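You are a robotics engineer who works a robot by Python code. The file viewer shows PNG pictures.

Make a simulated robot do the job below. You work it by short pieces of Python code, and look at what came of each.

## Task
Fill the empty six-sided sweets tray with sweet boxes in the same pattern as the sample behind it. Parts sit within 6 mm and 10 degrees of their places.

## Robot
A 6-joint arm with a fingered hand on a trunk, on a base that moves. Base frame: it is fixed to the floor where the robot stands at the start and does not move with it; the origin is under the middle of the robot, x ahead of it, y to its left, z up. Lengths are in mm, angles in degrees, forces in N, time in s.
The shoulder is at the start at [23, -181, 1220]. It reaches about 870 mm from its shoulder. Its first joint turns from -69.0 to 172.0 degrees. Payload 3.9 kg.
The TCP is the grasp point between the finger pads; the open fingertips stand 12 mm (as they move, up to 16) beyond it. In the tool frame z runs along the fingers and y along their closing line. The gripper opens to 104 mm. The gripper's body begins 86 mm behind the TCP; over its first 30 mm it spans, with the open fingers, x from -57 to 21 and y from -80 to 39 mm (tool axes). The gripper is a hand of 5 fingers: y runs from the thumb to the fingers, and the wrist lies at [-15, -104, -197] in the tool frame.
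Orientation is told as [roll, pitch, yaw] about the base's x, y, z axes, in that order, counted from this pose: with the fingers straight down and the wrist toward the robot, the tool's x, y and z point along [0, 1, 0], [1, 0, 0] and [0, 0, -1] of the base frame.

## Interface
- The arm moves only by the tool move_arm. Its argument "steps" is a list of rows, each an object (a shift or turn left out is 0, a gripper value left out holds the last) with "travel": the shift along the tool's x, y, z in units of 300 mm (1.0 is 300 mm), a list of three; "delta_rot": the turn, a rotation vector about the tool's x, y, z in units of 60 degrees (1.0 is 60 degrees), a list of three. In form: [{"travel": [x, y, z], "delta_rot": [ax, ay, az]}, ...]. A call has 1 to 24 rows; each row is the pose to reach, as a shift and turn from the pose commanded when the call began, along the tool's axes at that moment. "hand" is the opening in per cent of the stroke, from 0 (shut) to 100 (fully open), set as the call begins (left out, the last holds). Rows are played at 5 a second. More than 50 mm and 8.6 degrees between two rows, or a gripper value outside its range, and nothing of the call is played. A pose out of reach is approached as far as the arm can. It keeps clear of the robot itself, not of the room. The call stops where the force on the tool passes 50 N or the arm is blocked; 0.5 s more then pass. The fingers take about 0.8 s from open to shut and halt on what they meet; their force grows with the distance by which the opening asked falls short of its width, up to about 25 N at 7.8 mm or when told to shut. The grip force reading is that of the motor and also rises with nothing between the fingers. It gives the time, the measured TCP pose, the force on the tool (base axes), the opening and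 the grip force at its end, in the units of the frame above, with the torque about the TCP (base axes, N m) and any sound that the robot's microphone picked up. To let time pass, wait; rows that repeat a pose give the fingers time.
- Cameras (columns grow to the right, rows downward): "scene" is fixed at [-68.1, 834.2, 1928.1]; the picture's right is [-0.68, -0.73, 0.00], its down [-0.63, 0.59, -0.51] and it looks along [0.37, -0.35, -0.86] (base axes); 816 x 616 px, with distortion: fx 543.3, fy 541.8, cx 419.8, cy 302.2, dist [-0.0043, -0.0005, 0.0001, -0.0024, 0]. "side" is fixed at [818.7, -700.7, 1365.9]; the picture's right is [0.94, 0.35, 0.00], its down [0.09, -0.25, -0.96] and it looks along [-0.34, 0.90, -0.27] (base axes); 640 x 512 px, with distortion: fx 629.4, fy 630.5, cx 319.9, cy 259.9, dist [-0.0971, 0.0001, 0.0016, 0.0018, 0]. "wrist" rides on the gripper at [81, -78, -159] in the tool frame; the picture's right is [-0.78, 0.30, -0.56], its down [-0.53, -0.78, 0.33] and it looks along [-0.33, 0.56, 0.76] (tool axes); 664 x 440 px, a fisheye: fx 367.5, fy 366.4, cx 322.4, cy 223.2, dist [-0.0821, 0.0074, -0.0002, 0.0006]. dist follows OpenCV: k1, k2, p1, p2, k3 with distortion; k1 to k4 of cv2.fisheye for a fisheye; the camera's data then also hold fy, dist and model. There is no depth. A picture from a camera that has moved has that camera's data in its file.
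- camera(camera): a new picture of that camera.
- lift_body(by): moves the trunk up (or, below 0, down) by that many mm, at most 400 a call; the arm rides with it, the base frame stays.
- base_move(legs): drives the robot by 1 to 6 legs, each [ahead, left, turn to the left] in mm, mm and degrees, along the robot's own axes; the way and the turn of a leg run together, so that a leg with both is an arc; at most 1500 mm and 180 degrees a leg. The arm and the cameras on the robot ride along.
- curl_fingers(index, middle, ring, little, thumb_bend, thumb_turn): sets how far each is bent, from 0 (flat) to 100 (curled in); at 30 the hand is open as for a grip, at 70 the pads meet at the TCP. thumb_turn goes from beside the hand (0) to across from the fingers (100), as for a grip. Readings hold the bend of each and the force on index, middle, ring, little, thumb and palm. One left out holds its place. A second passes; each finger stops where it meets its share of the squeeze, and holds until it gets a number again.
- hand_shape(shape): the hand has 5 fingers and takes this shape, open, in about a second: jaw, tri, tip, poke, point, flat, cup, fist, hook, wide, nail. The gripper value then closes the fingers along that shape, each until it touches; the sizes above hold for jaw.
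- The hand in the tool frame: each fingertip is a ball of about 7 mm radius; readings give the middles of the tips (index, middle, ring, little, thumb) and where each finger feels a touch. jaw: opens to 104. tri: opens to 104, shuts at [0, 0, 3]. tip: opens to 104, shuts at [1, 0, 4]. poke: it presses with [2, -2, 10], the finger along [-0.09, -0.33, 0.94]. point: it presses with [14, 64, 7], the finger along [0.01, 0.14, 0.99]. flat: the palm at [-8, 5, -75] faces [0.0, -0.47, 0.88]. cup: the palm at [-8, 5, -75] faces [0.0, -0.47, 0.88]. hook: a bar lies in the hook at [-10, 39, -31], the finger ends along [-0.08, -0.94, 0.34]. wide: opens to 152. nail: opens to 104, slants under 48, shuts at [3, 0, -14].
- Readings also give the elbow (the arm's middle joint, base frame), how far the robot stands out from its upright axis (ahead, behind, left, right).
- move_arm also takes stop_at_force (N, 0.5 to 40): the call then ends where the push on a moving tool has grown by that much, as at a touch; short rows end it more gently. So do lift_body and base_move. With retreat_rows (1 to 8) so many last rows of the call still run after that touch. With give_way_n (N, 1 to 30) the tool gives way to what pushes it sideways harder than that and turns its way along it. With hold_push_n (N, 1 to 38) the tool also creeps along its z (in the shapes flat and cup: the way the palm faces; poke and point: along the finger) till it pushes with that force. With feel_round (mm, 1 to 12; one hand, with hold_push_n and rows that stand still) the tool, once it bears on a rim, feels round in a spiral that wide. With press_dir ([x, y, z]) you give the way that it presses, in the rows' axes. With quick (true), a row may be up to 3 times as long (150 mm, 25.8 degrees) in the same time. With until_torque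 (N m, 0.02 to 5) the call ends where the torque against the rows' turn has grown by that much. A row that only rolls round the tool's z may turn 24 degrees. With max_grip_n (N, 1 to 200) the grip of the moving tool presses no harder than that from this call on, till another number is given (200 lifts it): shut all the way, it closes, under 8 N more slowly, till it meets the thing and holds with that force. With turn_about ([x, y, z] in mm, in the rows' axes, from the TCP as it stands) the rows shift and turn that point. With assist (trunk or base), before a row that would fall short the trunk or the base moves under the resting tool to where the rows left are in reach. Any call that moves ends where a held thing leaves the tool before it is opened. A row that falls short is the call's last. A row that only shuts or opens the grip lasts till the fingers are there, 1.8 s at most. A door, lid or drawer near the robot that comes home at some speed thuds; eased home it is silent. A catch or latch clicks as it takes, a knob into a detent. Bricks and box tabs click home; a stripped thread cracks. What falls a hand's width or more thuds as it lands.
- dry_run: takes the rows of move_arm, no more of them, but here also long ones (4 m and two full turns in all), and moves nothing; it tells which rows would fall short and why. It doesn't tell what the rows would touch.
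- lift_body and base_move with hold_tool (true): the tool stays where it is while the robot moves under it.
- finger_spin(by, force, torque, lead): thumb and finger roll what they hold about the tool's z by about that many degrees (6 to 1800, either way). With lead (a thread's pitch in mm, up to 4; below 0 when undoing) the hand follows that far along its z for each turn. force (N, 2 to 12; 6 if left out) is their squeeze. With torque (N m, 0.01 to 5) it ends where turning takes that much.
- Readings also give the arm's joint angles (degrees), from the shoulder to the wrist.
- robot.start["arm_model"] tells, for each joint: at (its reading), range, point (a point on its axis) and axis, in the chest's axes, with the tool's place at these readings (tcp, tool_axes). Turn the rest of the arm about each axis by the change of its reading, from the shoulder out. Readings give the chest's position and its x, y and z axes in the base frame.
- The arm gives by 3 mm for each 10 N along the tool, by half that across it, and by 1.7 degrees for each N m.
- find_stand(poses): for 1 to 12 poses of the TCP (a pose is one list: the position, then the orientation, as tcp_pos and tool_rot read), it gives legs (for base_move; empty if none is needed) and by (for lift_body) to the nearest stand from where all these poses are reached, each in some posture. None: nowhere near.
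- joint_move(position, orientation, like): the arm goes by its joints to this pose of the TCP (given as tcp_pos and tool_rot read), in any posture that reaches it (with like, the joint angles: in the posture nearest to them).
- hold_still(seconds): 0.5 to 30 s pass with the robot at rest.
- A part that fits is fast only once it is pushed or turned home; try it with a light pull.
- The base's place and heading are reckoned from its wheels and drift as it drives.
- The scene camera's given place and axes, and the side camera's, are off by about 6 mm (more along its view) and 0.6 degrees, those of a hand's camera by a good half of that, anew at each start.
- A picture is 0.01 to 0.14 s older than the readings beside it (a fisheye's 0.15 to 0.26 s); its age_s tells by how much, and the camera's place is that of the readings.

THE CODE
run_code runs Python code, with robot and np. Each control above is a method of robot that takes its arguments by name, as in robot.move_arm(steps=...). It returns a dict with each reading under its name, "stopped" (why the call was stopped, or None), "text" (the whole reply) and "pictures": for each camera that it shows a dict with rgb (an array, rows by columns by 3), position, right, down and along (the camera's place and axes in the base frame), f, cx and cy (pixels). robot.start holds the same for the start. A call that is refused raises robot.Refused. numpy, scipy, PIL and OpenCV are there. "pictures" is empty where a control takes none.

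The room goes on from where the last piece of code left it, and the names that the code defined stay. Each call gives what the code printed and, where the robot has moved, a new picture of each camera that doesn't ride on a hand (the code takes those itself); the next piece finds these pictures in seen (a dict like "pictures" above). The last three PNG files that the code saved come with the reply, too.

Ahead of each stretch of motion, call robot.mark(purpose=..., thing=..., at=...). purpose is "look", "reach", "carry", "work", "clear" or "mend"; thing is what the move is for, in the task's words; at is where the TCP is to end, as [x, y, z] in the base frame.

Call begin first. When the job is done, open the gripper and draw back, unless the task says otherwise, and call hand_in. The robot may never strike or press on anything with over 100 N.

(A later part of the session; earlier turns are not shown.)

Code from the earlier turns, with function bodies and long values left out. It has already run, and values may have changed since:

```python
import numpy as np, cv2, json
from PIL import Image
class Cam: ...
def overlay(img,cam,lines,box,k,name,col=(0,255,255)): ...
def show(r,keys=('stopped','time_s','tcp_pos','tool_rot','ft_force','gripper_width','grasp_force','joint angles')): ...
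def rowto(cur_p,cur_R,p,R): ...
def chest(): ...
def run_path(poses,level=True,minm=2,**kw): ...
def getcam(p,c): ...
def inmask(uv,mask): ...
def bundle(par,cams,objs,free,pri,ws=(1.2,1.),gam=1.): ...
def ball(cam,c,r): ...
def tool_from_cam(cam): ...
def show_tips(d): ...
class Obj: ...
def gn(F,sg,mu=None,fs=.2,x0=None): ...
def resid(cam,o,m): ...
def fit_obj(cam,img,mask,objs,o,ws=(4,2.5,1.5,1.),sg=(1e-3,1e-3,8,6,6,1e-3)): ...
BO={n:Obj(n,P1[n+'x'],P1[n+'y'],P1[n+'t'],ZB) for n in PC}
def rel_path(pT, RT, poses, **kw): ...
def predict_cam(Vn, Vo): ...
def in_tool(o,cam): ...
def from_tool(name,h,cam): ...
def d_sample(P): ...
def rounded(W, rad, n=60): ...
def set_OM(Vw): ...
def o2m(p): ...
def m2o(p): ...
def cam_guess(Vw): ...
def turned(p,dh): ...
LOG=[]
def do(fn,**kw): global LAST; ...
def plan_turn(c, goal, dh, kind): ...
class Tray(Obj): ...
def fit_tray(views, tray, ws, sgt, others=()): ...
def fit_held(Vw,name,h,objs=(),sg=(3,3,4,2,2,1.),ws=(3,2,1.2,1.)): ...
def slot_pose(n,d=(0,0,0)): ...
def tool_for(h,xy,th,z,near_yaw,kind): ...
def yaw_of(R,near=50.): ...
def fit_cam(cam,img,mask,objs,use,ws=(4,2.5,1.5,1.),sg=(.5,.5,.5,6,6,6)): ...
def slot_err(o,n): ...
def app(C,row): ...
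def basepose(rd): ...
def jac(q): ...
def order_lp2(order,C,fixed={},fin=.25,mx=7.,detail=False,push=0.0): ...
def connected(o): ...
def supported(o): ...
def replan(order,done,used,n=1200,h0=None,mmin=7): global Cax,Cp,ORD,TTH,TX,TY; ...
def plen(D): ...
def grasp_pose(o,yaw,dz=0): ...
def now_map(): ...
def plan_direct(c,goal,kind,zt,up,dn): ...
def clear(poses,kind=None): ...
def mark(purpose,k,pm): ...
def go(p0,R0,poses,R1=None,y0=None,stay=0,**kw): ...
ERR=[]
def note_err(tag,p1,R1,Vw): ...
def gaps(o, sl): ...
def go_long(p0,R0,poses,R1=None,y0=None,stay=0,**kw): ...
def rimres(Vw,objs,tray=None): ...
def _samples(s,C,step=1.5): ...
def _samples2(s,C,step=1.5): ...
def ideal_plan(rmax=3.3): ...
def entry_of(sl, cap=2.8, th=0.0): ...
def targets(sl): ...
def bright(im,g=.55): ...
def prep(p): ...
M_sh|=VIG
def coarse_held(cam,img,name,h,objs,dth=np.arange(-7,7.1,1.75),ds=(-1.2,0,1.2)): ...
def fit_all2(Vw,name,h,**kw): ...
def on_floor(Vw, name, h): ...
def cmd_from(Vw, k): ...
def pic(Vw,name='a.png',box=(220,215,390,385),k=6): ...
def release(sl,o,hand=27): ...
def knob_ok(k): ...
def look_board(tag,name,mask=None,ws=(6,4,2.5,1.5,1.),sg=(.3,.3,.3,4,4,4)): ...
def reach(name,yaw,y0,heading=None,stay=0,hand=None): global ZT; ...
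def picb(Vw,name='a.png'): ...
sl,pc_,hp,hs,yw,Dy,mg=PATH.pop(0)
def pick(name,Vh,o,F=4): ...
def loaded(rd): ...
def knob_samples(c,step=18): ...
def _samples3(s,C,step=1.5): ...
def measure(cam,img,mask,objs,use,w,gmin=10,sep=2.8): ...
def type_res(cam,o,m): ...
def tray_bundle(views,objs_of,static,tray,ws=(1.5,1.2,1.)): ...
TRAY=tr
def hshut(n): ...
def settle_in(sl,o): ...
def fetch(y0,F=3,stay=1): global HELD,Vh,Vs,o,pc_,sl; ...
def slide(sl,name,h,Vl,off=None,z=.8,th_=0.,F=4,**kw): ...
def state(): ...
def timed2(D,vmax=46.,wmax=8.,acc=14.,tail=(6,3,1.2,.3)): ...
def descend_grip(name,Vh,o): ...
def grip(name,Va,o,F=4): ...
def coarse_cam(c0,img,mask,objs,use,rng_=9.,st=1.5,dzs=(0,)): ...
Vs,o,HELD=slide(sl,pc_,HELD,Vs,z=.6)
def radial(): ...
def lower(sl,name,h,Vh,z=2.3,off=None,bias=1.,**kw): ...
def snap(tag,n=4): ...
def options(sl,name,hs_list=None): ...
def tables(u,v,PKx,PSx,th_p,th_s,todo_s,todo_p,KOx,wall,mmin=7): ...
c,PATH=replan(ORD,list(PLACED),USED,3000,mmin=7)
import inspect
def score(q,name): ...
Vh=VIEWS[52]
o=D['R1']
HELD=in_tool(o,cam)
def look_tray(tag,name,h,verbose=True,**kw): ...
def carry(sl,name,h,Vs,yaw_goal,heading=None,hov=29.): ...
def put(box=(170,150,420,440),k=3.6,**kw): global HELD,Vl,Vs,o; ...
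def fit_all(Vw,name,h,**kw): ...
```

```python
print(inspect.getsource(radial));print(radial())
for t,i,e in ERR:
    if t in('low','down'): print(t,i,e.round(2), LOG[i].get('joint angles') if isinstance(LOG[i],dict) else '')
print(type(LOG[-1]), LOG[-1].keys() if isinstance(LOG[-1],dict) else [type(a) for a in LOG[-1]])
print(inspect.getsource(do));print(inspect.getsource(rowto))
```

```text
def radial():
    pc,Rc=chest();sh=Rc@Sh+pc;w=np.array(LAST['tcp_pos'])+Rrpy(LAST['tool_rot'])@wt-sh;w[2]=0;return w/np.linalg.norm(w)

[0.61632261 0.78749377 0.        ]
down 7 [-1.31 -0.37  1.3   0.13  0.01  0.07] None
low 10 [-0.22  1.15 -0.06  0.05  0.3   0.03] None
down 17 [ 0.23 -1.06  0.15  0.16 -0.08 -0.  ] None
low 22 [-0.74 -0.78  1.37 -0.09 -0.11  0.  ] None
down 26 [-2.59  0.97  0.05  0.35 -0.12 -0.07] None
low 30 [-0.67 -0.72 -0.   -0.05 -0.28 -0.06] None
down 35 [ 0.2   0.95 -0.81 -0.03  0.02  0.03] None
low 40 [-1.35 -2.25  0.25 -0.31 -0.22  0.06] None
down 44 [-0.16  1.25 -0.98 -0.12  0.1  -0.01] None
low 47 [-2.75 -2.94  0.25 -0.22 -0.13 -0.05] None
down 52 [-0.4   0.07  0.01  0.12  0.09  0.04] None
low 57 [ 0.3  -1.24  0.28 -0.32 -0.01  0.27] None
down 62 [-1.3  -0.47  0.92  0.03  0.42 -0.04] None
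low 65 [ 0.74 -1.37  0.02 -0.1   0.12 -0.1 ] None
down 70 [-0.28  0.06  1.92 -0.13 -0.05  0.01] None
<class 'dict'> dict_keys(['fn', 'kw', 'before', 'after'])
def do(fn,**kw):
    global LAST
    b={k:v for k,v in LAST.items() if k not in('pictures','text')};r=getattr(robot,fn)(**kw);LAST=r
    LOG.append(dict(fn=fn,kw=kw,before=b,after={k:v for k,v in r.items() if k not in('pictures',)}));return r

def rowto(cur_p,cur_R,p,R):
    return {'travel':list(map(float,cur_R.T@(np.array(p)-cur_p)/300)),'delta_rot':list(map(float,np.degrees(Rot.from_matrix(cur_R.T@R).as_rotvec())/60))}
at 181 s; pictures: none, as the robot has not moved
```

```python
def stage(z=25.8,off=None,box=(170,170,420,440),th_=0.):
    global Vh,o,HELD
    e,m=entry_of(sl);e=e if off is None else np.array(off);print(' entry',e.round(1),'margin',round(m,2))
    xy,th=slot_pose(sl,list(e)+[th_]);p1,R1,y1=tool_for(HELD,xy,th,TRAY.t[2]+z,Vh['yaw'],sl[0]);pT,RT=tool_from_cam(Vh['cam']);c=np.r_[pT,yaw_of(RT,y1)];g=np.r_[p1,y1]
    L=c[2]-g[2];a=np.r_[g[:2],c[2]-.25*L,y1];n=max(1,int(np.ceil(max(np.linalg.norm((a-c)[:3])/4,abs(y1-c[3])/3))))
    poses=np.vstack([np.linspace(c,a,n+1)[1:],[a+(g-a)*f for f in (.5,.85,1.)]]);f=np.linalg.norm((a-c)[:3]);mark('carry',pc_,p1-[0,0,z])
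    r=go(pT,RT,poses,R1,blend=f/(f+.75*abs(L)),stop_at_force=3.5);show(r,('stopped','time_s','ft_force','finger forces'))
    Vh,o,HELD=look_tray('stage '+sl,pc_,HELD,sgh=(1.5,1.5,3,1,1,.1));note_err('stage',p1,R1,Vh);Vh['yaw']=y1;print('   at',slot_err(o,sl),gaps(o,sl));pic(Vh,box=box,k=3.6)
stage()
```

```text
entry [-0.1 -1.3] margin 2.21
{'stopped': None, 'time_s': 182.2, 'ft_force': [-0.4, -0.1, 0.5], 'finger forces': [2.8, 0.0, 0.0, 0.0, 2.8, 0.0]}
 [stage P60] score 0.90 cam [ 0.04 -0.12  0.06 -1.55  0.18 -1.88] sd [0.31 0.31 0.15] rim (314, 0.91) moved [('T90', [-0.0, 0.2, 0.5])] poor {}
   held (155, 0.86) [-0.55  0.14  2.77  0.04 -0.38  0.01] sd [0.18 0.56 0.32 0.11 0.07 0.09]
 err stage [-0.52 -0.5  -1.93  0.02 -0.13 -0.05]
   at [ 0.82 -2.05  2.72 23.89 -0.5   0.15] {'rim30': np.float64(2.3), 'rim90': array([1.4, 3.4]), 'G120': 4.9, 'T90': 3.5, 'Y90': 2.5}
at 182 s; pictures: scene, side, a.png
```

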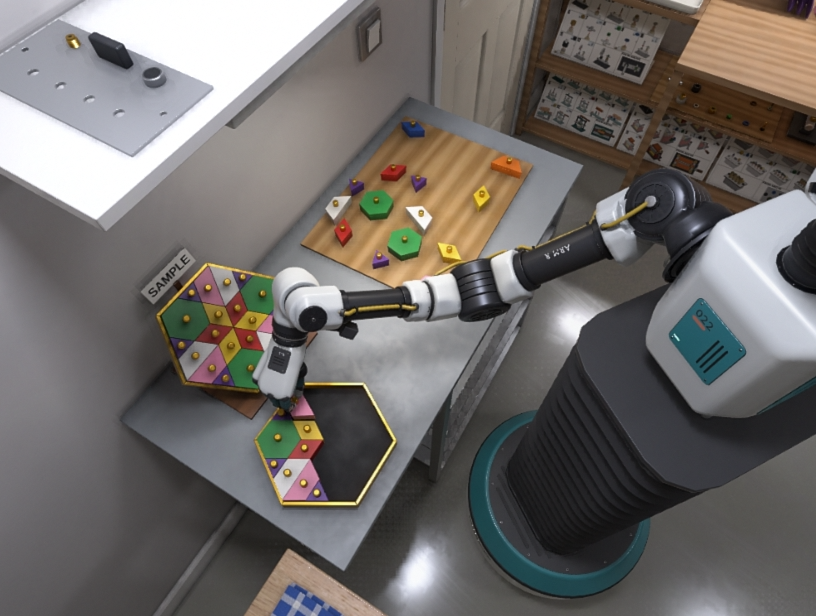

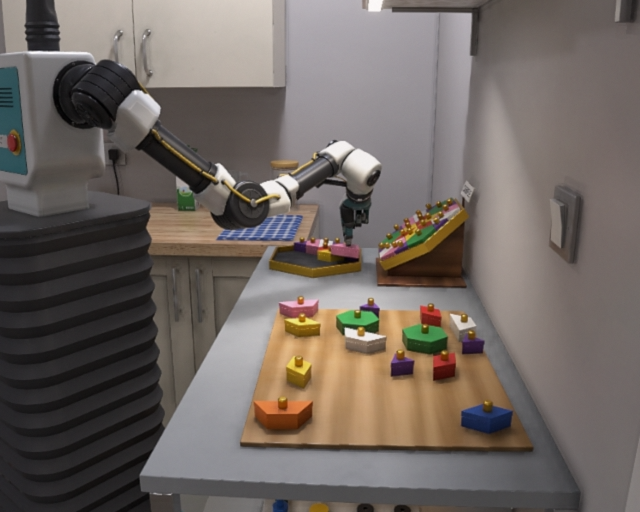

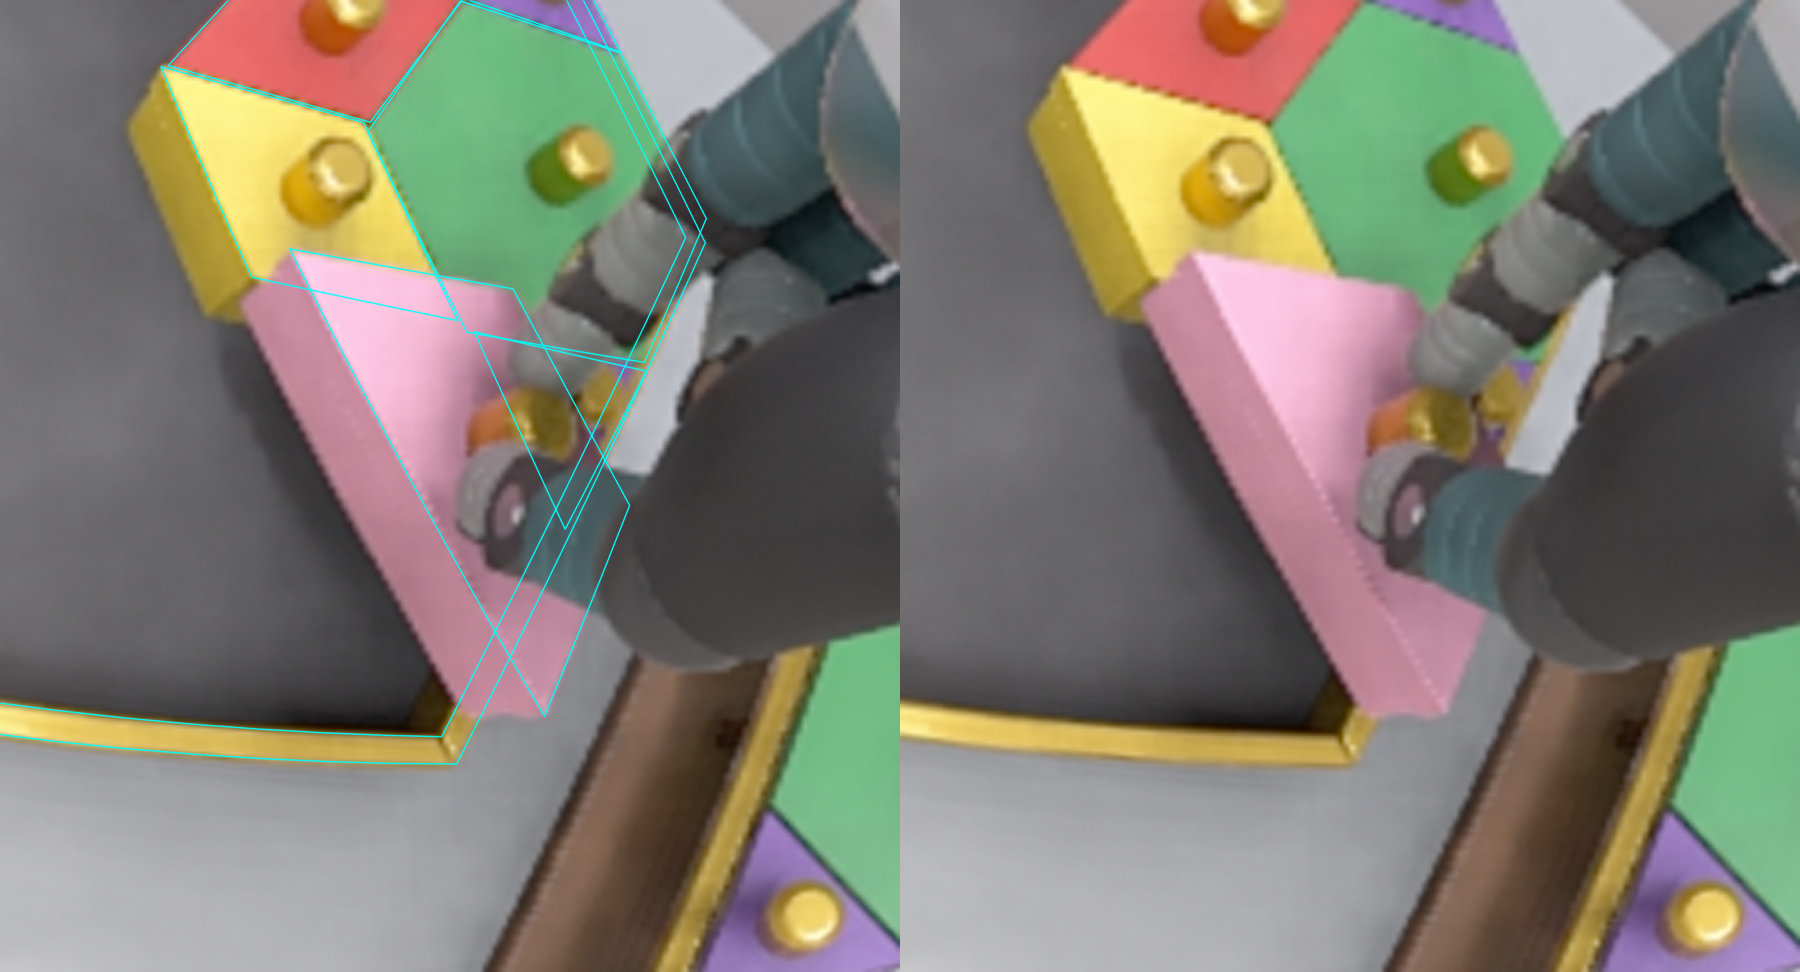

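```python
Vl,o,HELD=lower(sl,pc_,HELD,Vh,off=(.2,-1.7),bias=.7);Vs=Vl
if Vl['ok'] and (not Vl['stopped'] or slot_err(o,sl)[3]<3): Vs,o,HELD=slide(sl,pc_,HELD,Vl)
pic(Vs,box=(170,150,420,440),k=3.6);state()
```

```text
entry [ 0.2 -1.7] margin 2.21
{'stopped': None, 'time_s': 184.1, 'ft_force': [-0.2, -0.2, -0.9], 'finger forces': [2.8, 0.0, 0.0, 0.0, 2.8, 0.0]}
 [low P60] score 0.86 cam [ 0.01 -0.15  0.14  0.55 -0.81  0.39] sd [0.25 0.26 0.13] rim (363, 0.85) moved [] poor {'T150': (32, 0.69)}
   held (136, 0.94) [ 0.01 -1.08 -0.49 -0.06  0.06  0.04] sd [0.23 0.68 0.4  0.17 0.07 0.1 ]
 err low [ 0.59  0.72  0.91  0.06  0.21 -0.04]
   at [-0.73 -0.07 -0.52  3.26 -0.18 -0.86] {'rim30': np.float64(2.4), 'rim90': array([1.3, 1.7]), 'G120': 1.7, 'T90': 2.7, 'Y90': 2.0}
{'stopped': None, 'time_s': 185.5, 'ft_force': [-0.3, 0.5, 0.3], 'finger forces': [3.2, 0.0, 0.0, 0.0, 2.9, 0.0]}
 [home P60] score 0.87 cam [-0.08 -0.24  0.21 -0.91  0.13 -0.82] sd [0.26 0.29 0.16] rim (364, 0.83) moved [('T90', [0.4, -0.3, -0.2])] poor {'T150': (31, 0.68)}
   held (123, 0.96) [-0.57 -1.45 -0.59 -0.35 -0.07  0.03] sd [0.27 1.06 0.64 0.29 0.1  0.1 ]
 err slide [-1.42 -0.01  0.14  0.07 -0.1   0.03]
   at [-1.81 -0.16 -0.56  0.98 -0.93 -1.34] want [-1.7  1. ] {'rim30': np.float64(3.5), 'rim90': array([1.5, 1.9]), 'G120': 0.8, 'T90': 1.5, 'Y90': 0.8}
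{'G120': [-0.8, 0.4, 1.6], 'T150': [-0.2, 0.6, 0.1], 'T90': [-2.0, 1.0, -1.3], 'W180': [-0.9, 0.9, 0.2], 'P180': [-1.1, 1.2, 0.2], 'T210': [-2.5, 2.1, 0.0], 'R150': [-2.2, 1.2, -0.1], 'Y90': [-2.1, -0.4, 0.2]}
at 185 s; pictures: scene, side, a.png
```

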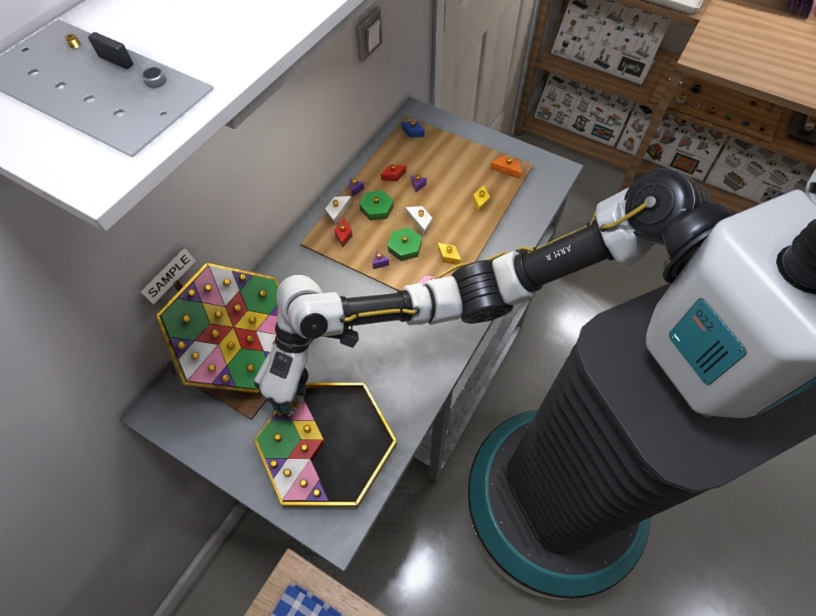

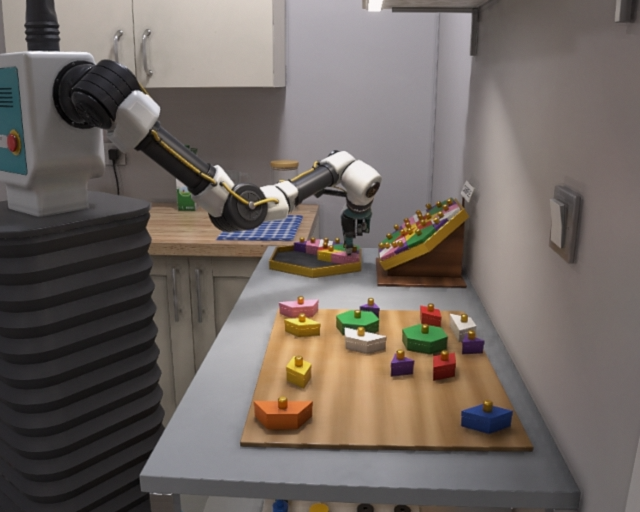

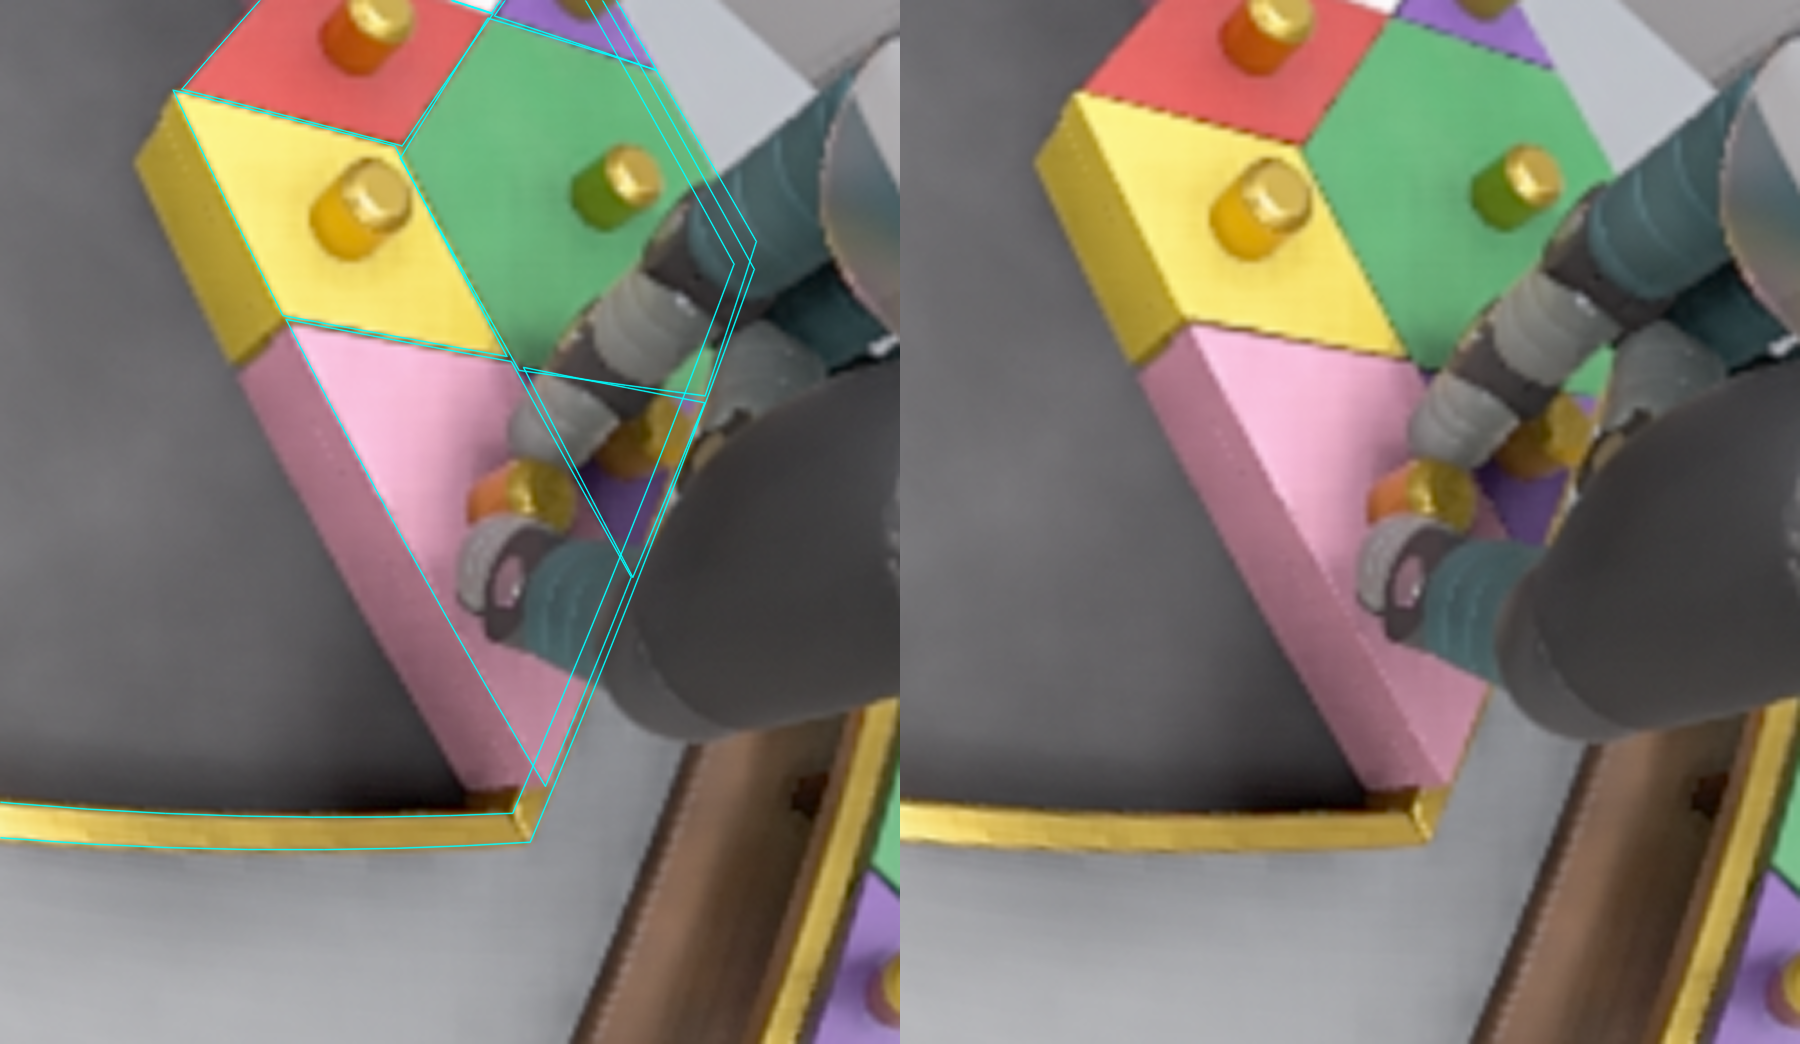

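```python
settle_in(sl,o);print(PATH[0]);fetch(Vs['yaw'])
```

```text
('W60', 'W2', np.float64(52.0), np.float64(52.0), np.float64(110.0), np.float64(-4.0), np.float64(11.0))
== W60 W2 52.0 52.0 110.0 -4.0
{'stopped': None, 'time_s': 192.4, 'robot x, y, heading': [-124.9, 279.3, 51.8], 'joint angles': [11.1, 62.4, 0.0, 76.1, 95.5, -82.0, -71.4]}
 [hover W2] cam [ 0.07 -0.35 -0.1  -0.01  1.89  0.07] [0.15 0.12 0.05] 0.8 6 box 173 0.89 [-0.38 -0.31 -0.36]
 err hover [ 1.53 -1.37 -0.13  0.07 -0.01 -0.37]
{'stopped': None, 'time_s': 193.7, 'ft_force': [-0.2, -0.3, 0.2]}
 [at W2] cam [-0.03 -0.34  0.09 -1.38  0.2  -1.51] [0.14 0.13 0.06] 0.8 5 box 149 0.85 [-0.14  0.09 -0.08]
 err down [ 1.04 -0.4  -0.41  0.11 -0.08 -0.03]
 rest (tool axes) [ 0.79  0.62 -0.11] 
None 195.1 11.2 [3.3, 0.1, 0.1, 0.0, 3.3, 0.1] [[0.6, 7.9, 2.9], None, None, None, [-1.1, -5.2, 2.7]] [-0.6, 0.2, -0.1]
 [shut W2] cam [-0.02 -0.36  0.16 -1.72 -0.47  0.21] [0.14 0.12 0.06] 0.81 5 box 140 0.4 [ 0.42 -0.36  0.5 ]
 err shut [-0.43  0.12 -0.21 -0.   -0.06  0.01]
 in tool [9.000e-01 1.000e-02 3.807e+01] by reading 37.2
CHECK grip
at 195 s; pictures: scene, side, a.png
```

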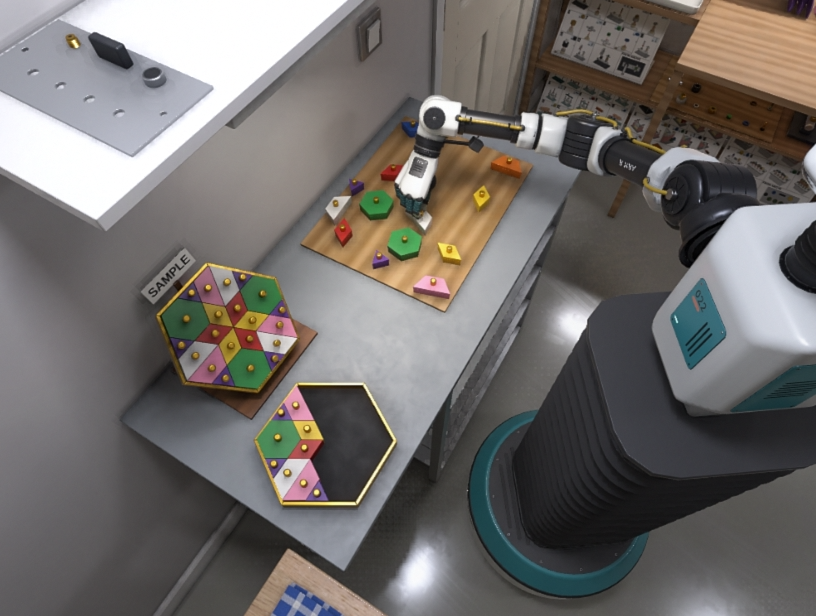

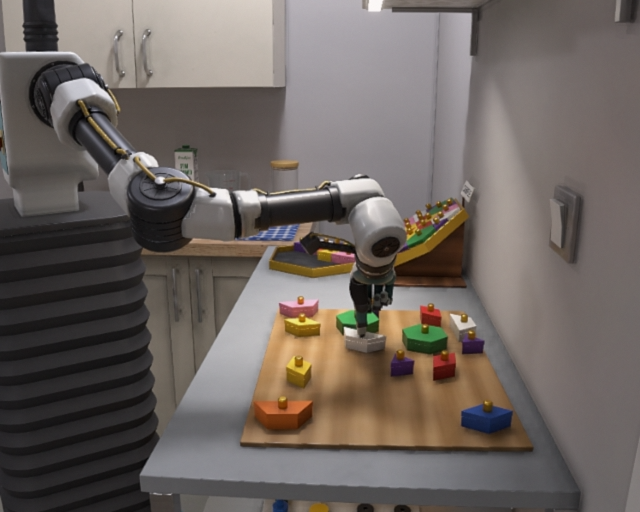

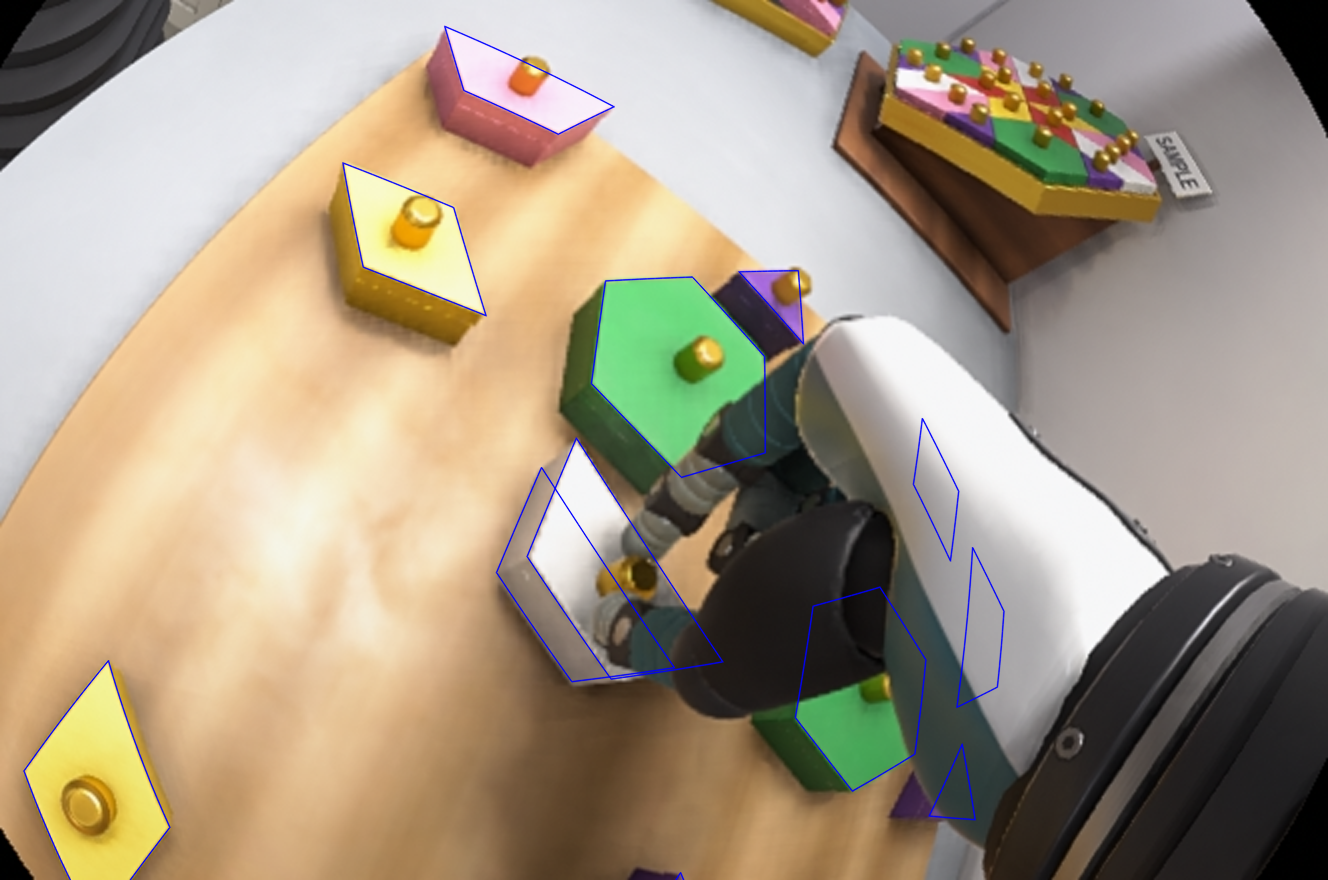

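```python
def picg(Vw,o,box=(220,190,390,370),k=5):
    b=bright(Vw['pic']['rgbf'],.8);Image.fromarray(np.hstack([overlay(b,Vw['cam'],o.lines(),box,k,None,(0,0,255)),overlay(b,Vw['cam'],[],box,k,None)])).save('a.png')
picg(Vs,o)
```

```text
at 195 s; pictures: a.png
```

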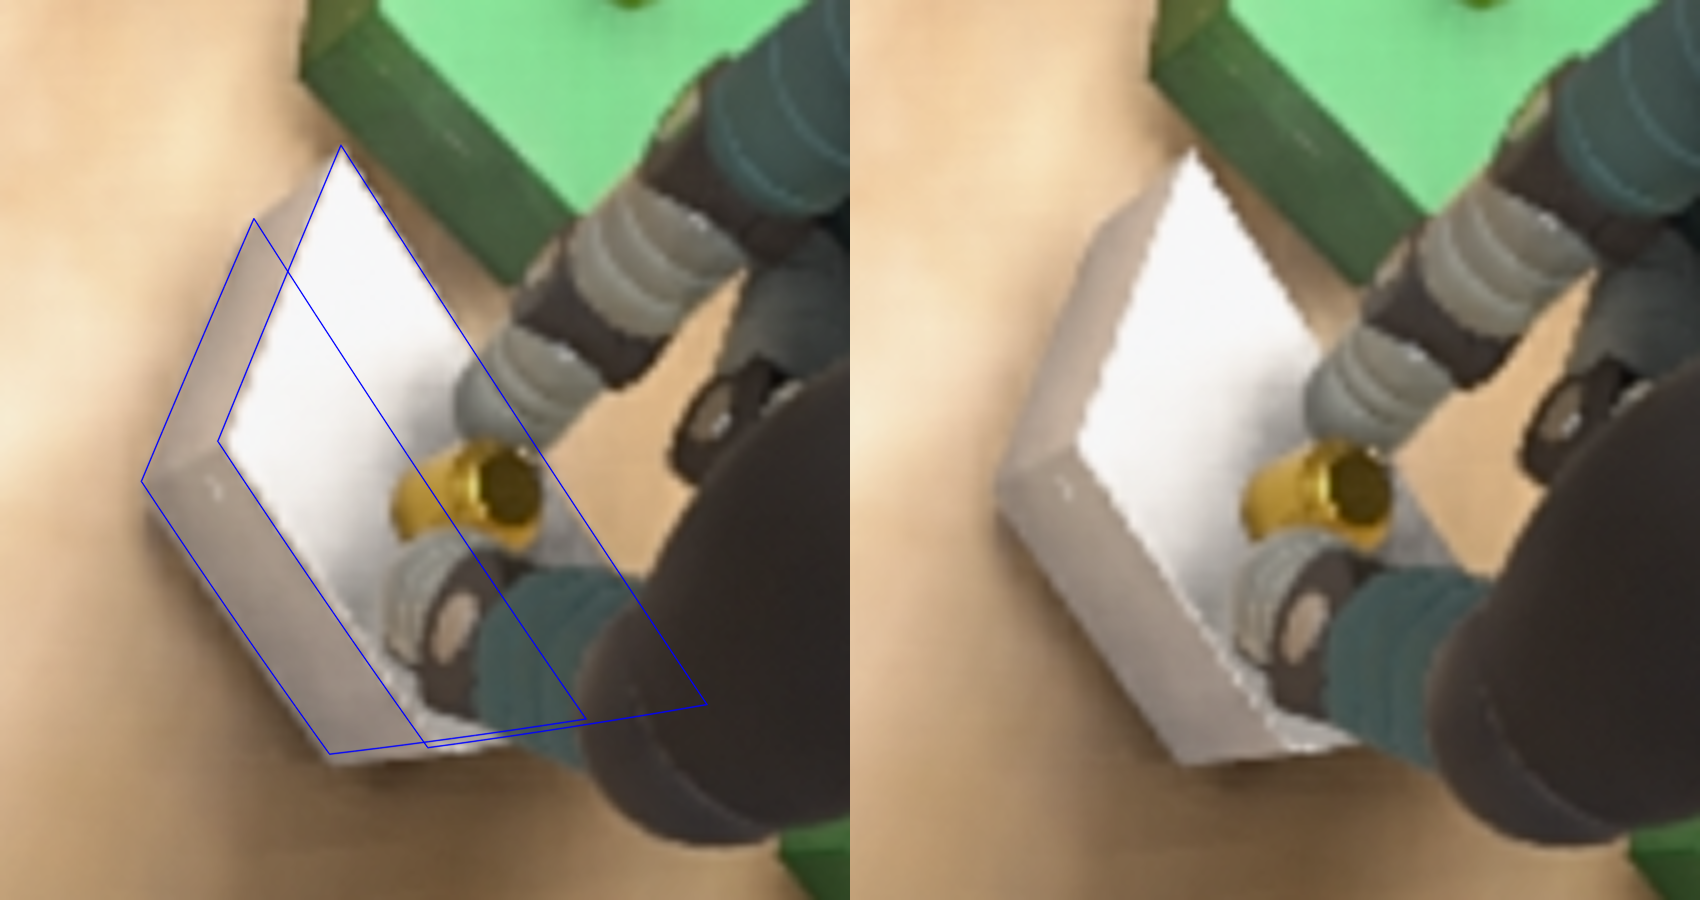

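```python
o2,inf=fit_obj(Vs['cam'],prep(Vs['pic']),M_sh,list(BO.values()),o,ws=(4,3,2,1.2,1.),sg=(3,3,5,2,2,1.));print(inf)
picg(Vs,o2);h2=in_tool(o2,Vs['cam']);print(h2[0],np.degrees(o2.R[:2,2]))
```

```text
{'n': 136, 'inl': 0.94, 'med': 0.14, 'd': array([-2.49,  0.86,  0.07,  0.17, -0.86,  1.58]), 'sd': array([0.21, 0.22, 0.18, 0.09, 0.21, 0.38])}
[ 1.69889141 -1.70188634 36.46270264] [0.862771   2.48604444]
at 195 s; pictures: a.png
```

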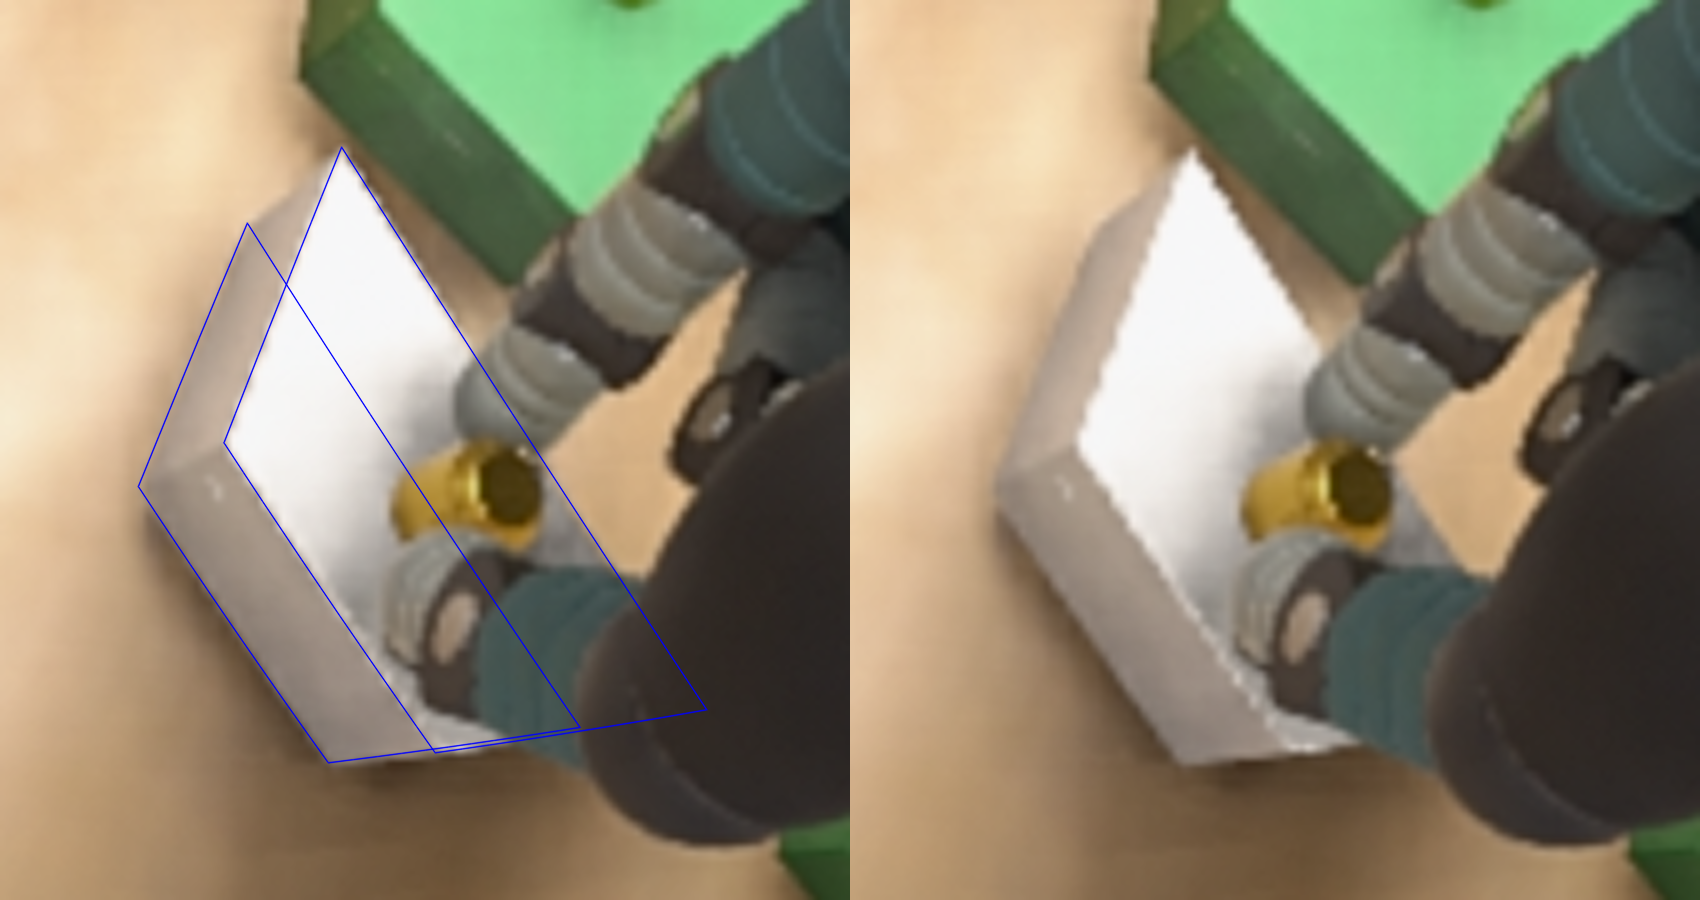

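```python
def grip(name,Va,o,F=4):
    pT,RT=tool_from_cam(Va['cam']);g=grasp_pose(o,yaw_of(RT));d=RT.T@(g[:3]-pT)
    fix=abs(d[0])>1.3 or abs(d[1])>2.2 or d[2]>1.5 or d[2]<-.9;print(' rest (tool axes)',d.round(2),'fix' if fix else '')
    row=rowto(pT,RT,pT+.7*(g[:3]-pT),RT) if fix else {'travel':[0,0,0],'delta_rot':[0,0,0]}
    r=do('move_arm',steps=[row]*(2 if fix else 1),hand=0,max_grip_n=F);print(r['stopped'],r['time_s'],r['gripper_width'],r['finger forces'],r.get('touch'),r['ft_force']);BO[name]=o
    Vs,o2,_,inf=look_board('shut '+name,name,mask=M_sh,ws=(3,2,1.2,1.),sg=(.2,.2,.2,1.5,1.5,1.5))
    if inf['inl']<.7:
        o3,i3=fit_obj(Vs['cam'],prep(Vs['pic']),M_sh,list(BO.values()),o2,ws=(4,3,2,1.2,1.),sg=(3,3,5,2,2,1.));print('  with tilt',i3['inl'],i3['d'])
        if i3['inl']>inf['inl']+.1: o2,inf=o3,i3;Vs['box']=o2
    h=in_tool(o2,Vs['cam']);note_err('shut',*app((pT,RT),row),Vs);print(' in tool',h[0].round(2),'by reading',round(r['tcp_pos'][2]-918.3,1))
    Vs['ok']=inf['inl']>.55 and min(r['finger forces'][0],r['finger forces'][4])>.5 and r['ft_force'][2]<2.5;return Vs,o2,h
HELD=h2;yw,Dy,hs=TODO
Vh,o,HELD=carry(sl,pc_,HELD,Vs,yw+Dy,hs);pic(Vh,box=(170,170,420,440),k=3.6)
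```

```text
targets {'final': array([-2.6,  1.5]), 'entry': array([-0.8, -2.6]), 'margin': np.float64(2.8)}
{'stopped': None, 'time_s': 199.5, 'finger forces': [3.0, 0.0, 0.0, 0.1, 3.0, 0.0], 'joint angles': [44.7, -6.9, 0.0, 64.5, 23.4, -82.0, -48.6]}
 [hover W60] score 0.88 cam [-0.07  0.04  0.15 -2.02 -0.27 -0.29] sd [0.31 0.35 0.15] rim (361, 0.93) moved [('P60', [0.0, 0.7, 0.2])] poor {}
   held (129, 0.91) [-0.62  0.17  2.29  0.31  0.97  0.07] sd [0.25 0.2  0.19 0.08 0.12 0.18]
 err hover [-4.58 -0.06 -0.91  0.08 -0.01  0.28]
   at [-2.72 -6.54  2.57 28.16 -0.48  0.31] {'rim30': array([6.6, 8.4]), 'rim90': np.float64(7.9), 'P60': 1.6}
at 200 s; pictures: scene, side, a.png
```

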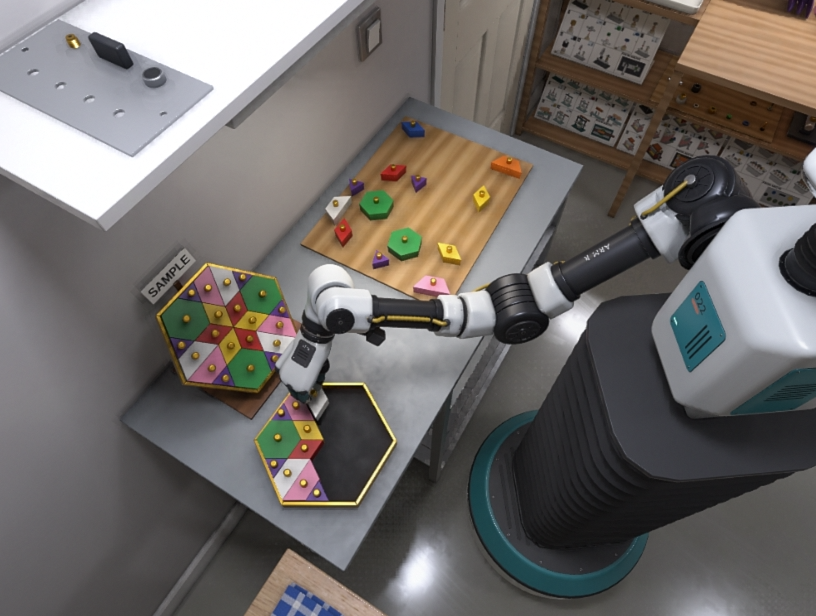

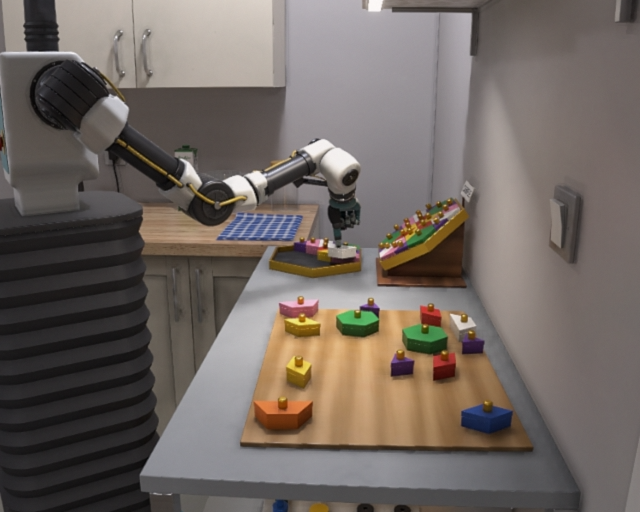

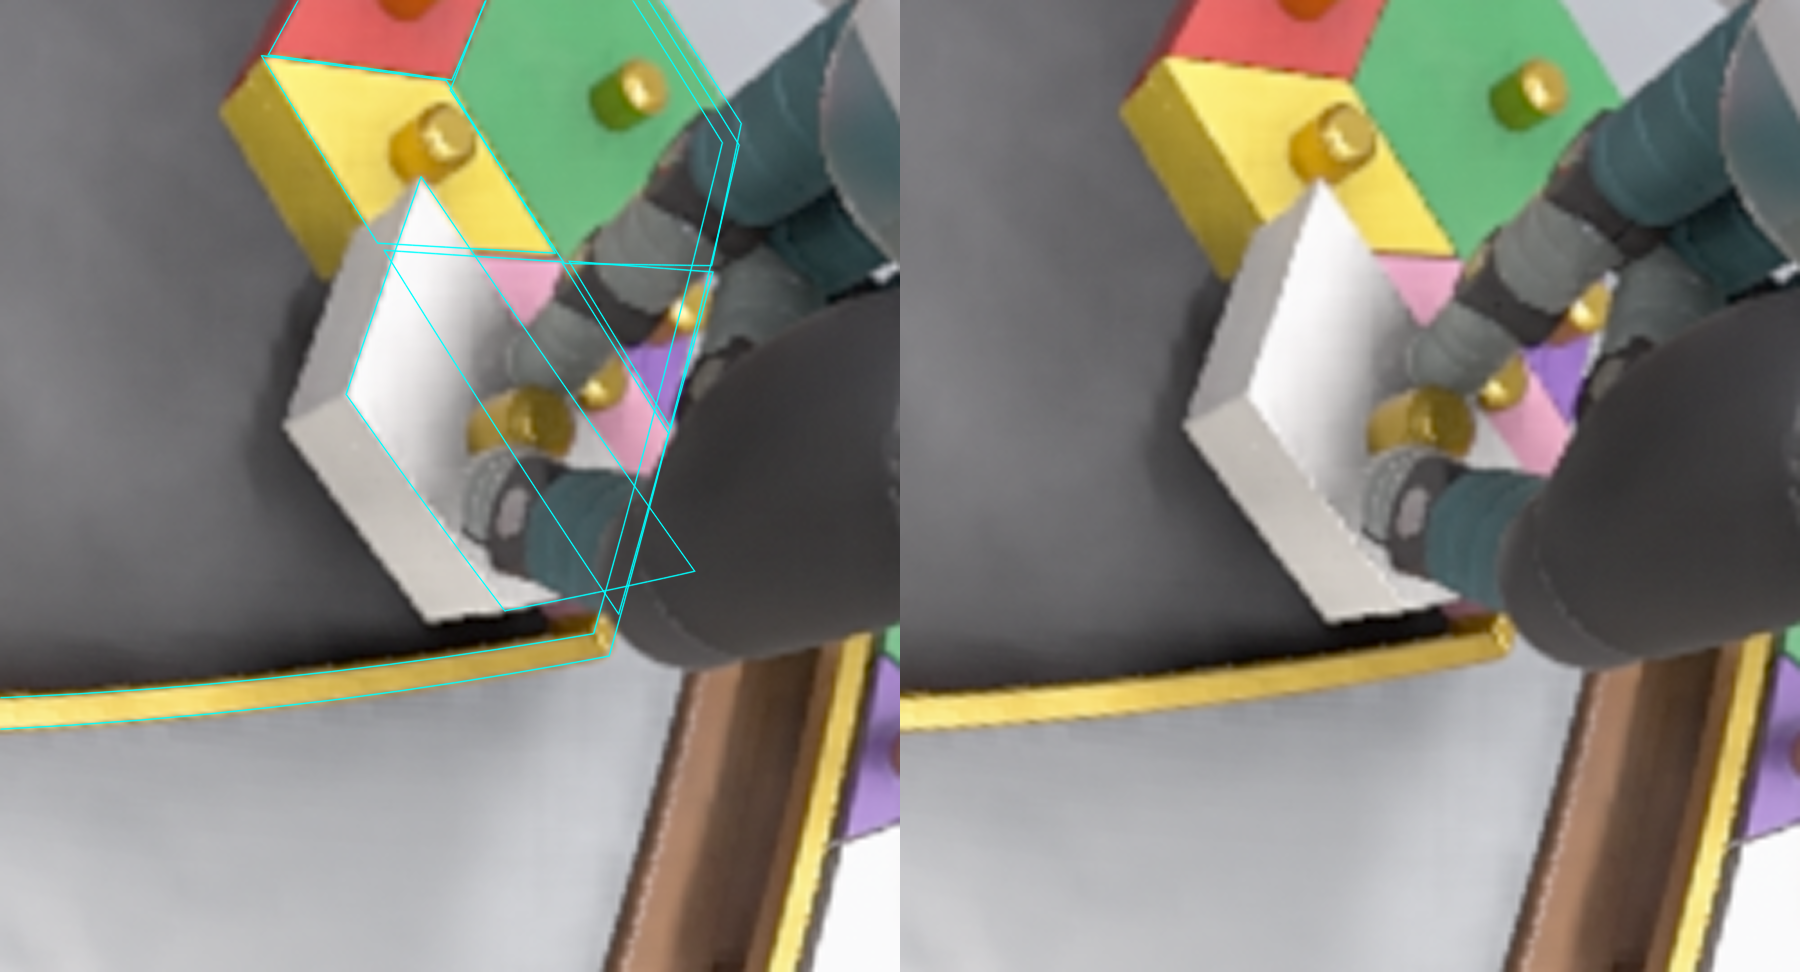

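```python
entry_of.__defaults__=(3.6,0.);print(entry_of(sl));put()
```

```text
(array([-1. , -3.8]), np.float64(3.633731778539653))
 entry [-1.  -3.8] margin 3.63
{'stopped': None, 'time_s': 201.8, 'ft_force': [0.6, 0.5, 0.3], 'finger forces': [3.0, 0.0, 0.0, 0.0, 3.1, 0.0]}
 [low W60] score 0.87 cam [ 0.04 -0.07  0.04  0.   -0.47  0.  ] sd [0.25 0.28 0.13] rim (353, 0.86) moved [('P60', [0.0, -0.3, 0.3])] poor {}
   held (115, 0.94) [-0.02 -0.34 -0.16  0.02  0.08 -0.  ] sd [0.25 0.2  0.2  0.08 0.08 0.1 ]
 err low [ 0.17 -0.64  1.89 -0.27 -0.01  0.34]
   at [-0.77 -2.88  0.18  4.19 -0.38 -0.26] {'rim30': array([3.3, 3.4]), 'rim90': np.float64(4.5), 'Y90': 4.0, 'P60': 3.4}
{'stopped': None, 'time_s': 203.1, 'ft_force': [-0.8, -0.9, 1.3], 'finger forces': [3.2, 0.1, 0.0, 0.0, 3.4, 0.1]}
 [home W60] score 0.87 cam [ 0.   -0.03  0.13 -1.21  0.32  0.58] sd [0.26 0.29 0.16] rim (352, 0.86) moved [('G120', [-0.7, 0.1, 0.1])] poor {'T150': (32, 0.69)}
   held (115, 0.89) [-0.37  0.03  0.53 -0.28  0.24 -0.  ] sd [0.28 0.23 0.2  0.08 0.08 0.1 ]
 err slide [-0.2  -0.34 -0.22  0.05  0.23 -0.3 ]
   at [-2.55  0.86  0.22  0.58 -0.23  0.33] want [-2.6  1.5] {'rim30': array([2.8, 3. ]), 'rim90': np.float64(0.7), 'Y90': 2.0, 'P60': -0.0}
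{'G120': [-0.9, 0.3, 0.6], 'T150': [-0.3, 0.4, -0.1], 'T90': [-2.1, 1.0, -1.3], 'W180': [-1.0, 0.8, -0.3], 'P180': [-1.1, 1.6, 0.4], 'T210': [-2.5, 2.1, 0.1], 'R150': [-2.6, 1.2, 0.6], 'Y90': [-2.4, -0.1, 0.3], 'P60': [-2.4, 0.1, -0.6]}
at 203 s; pictures: scene, side, a.png
```

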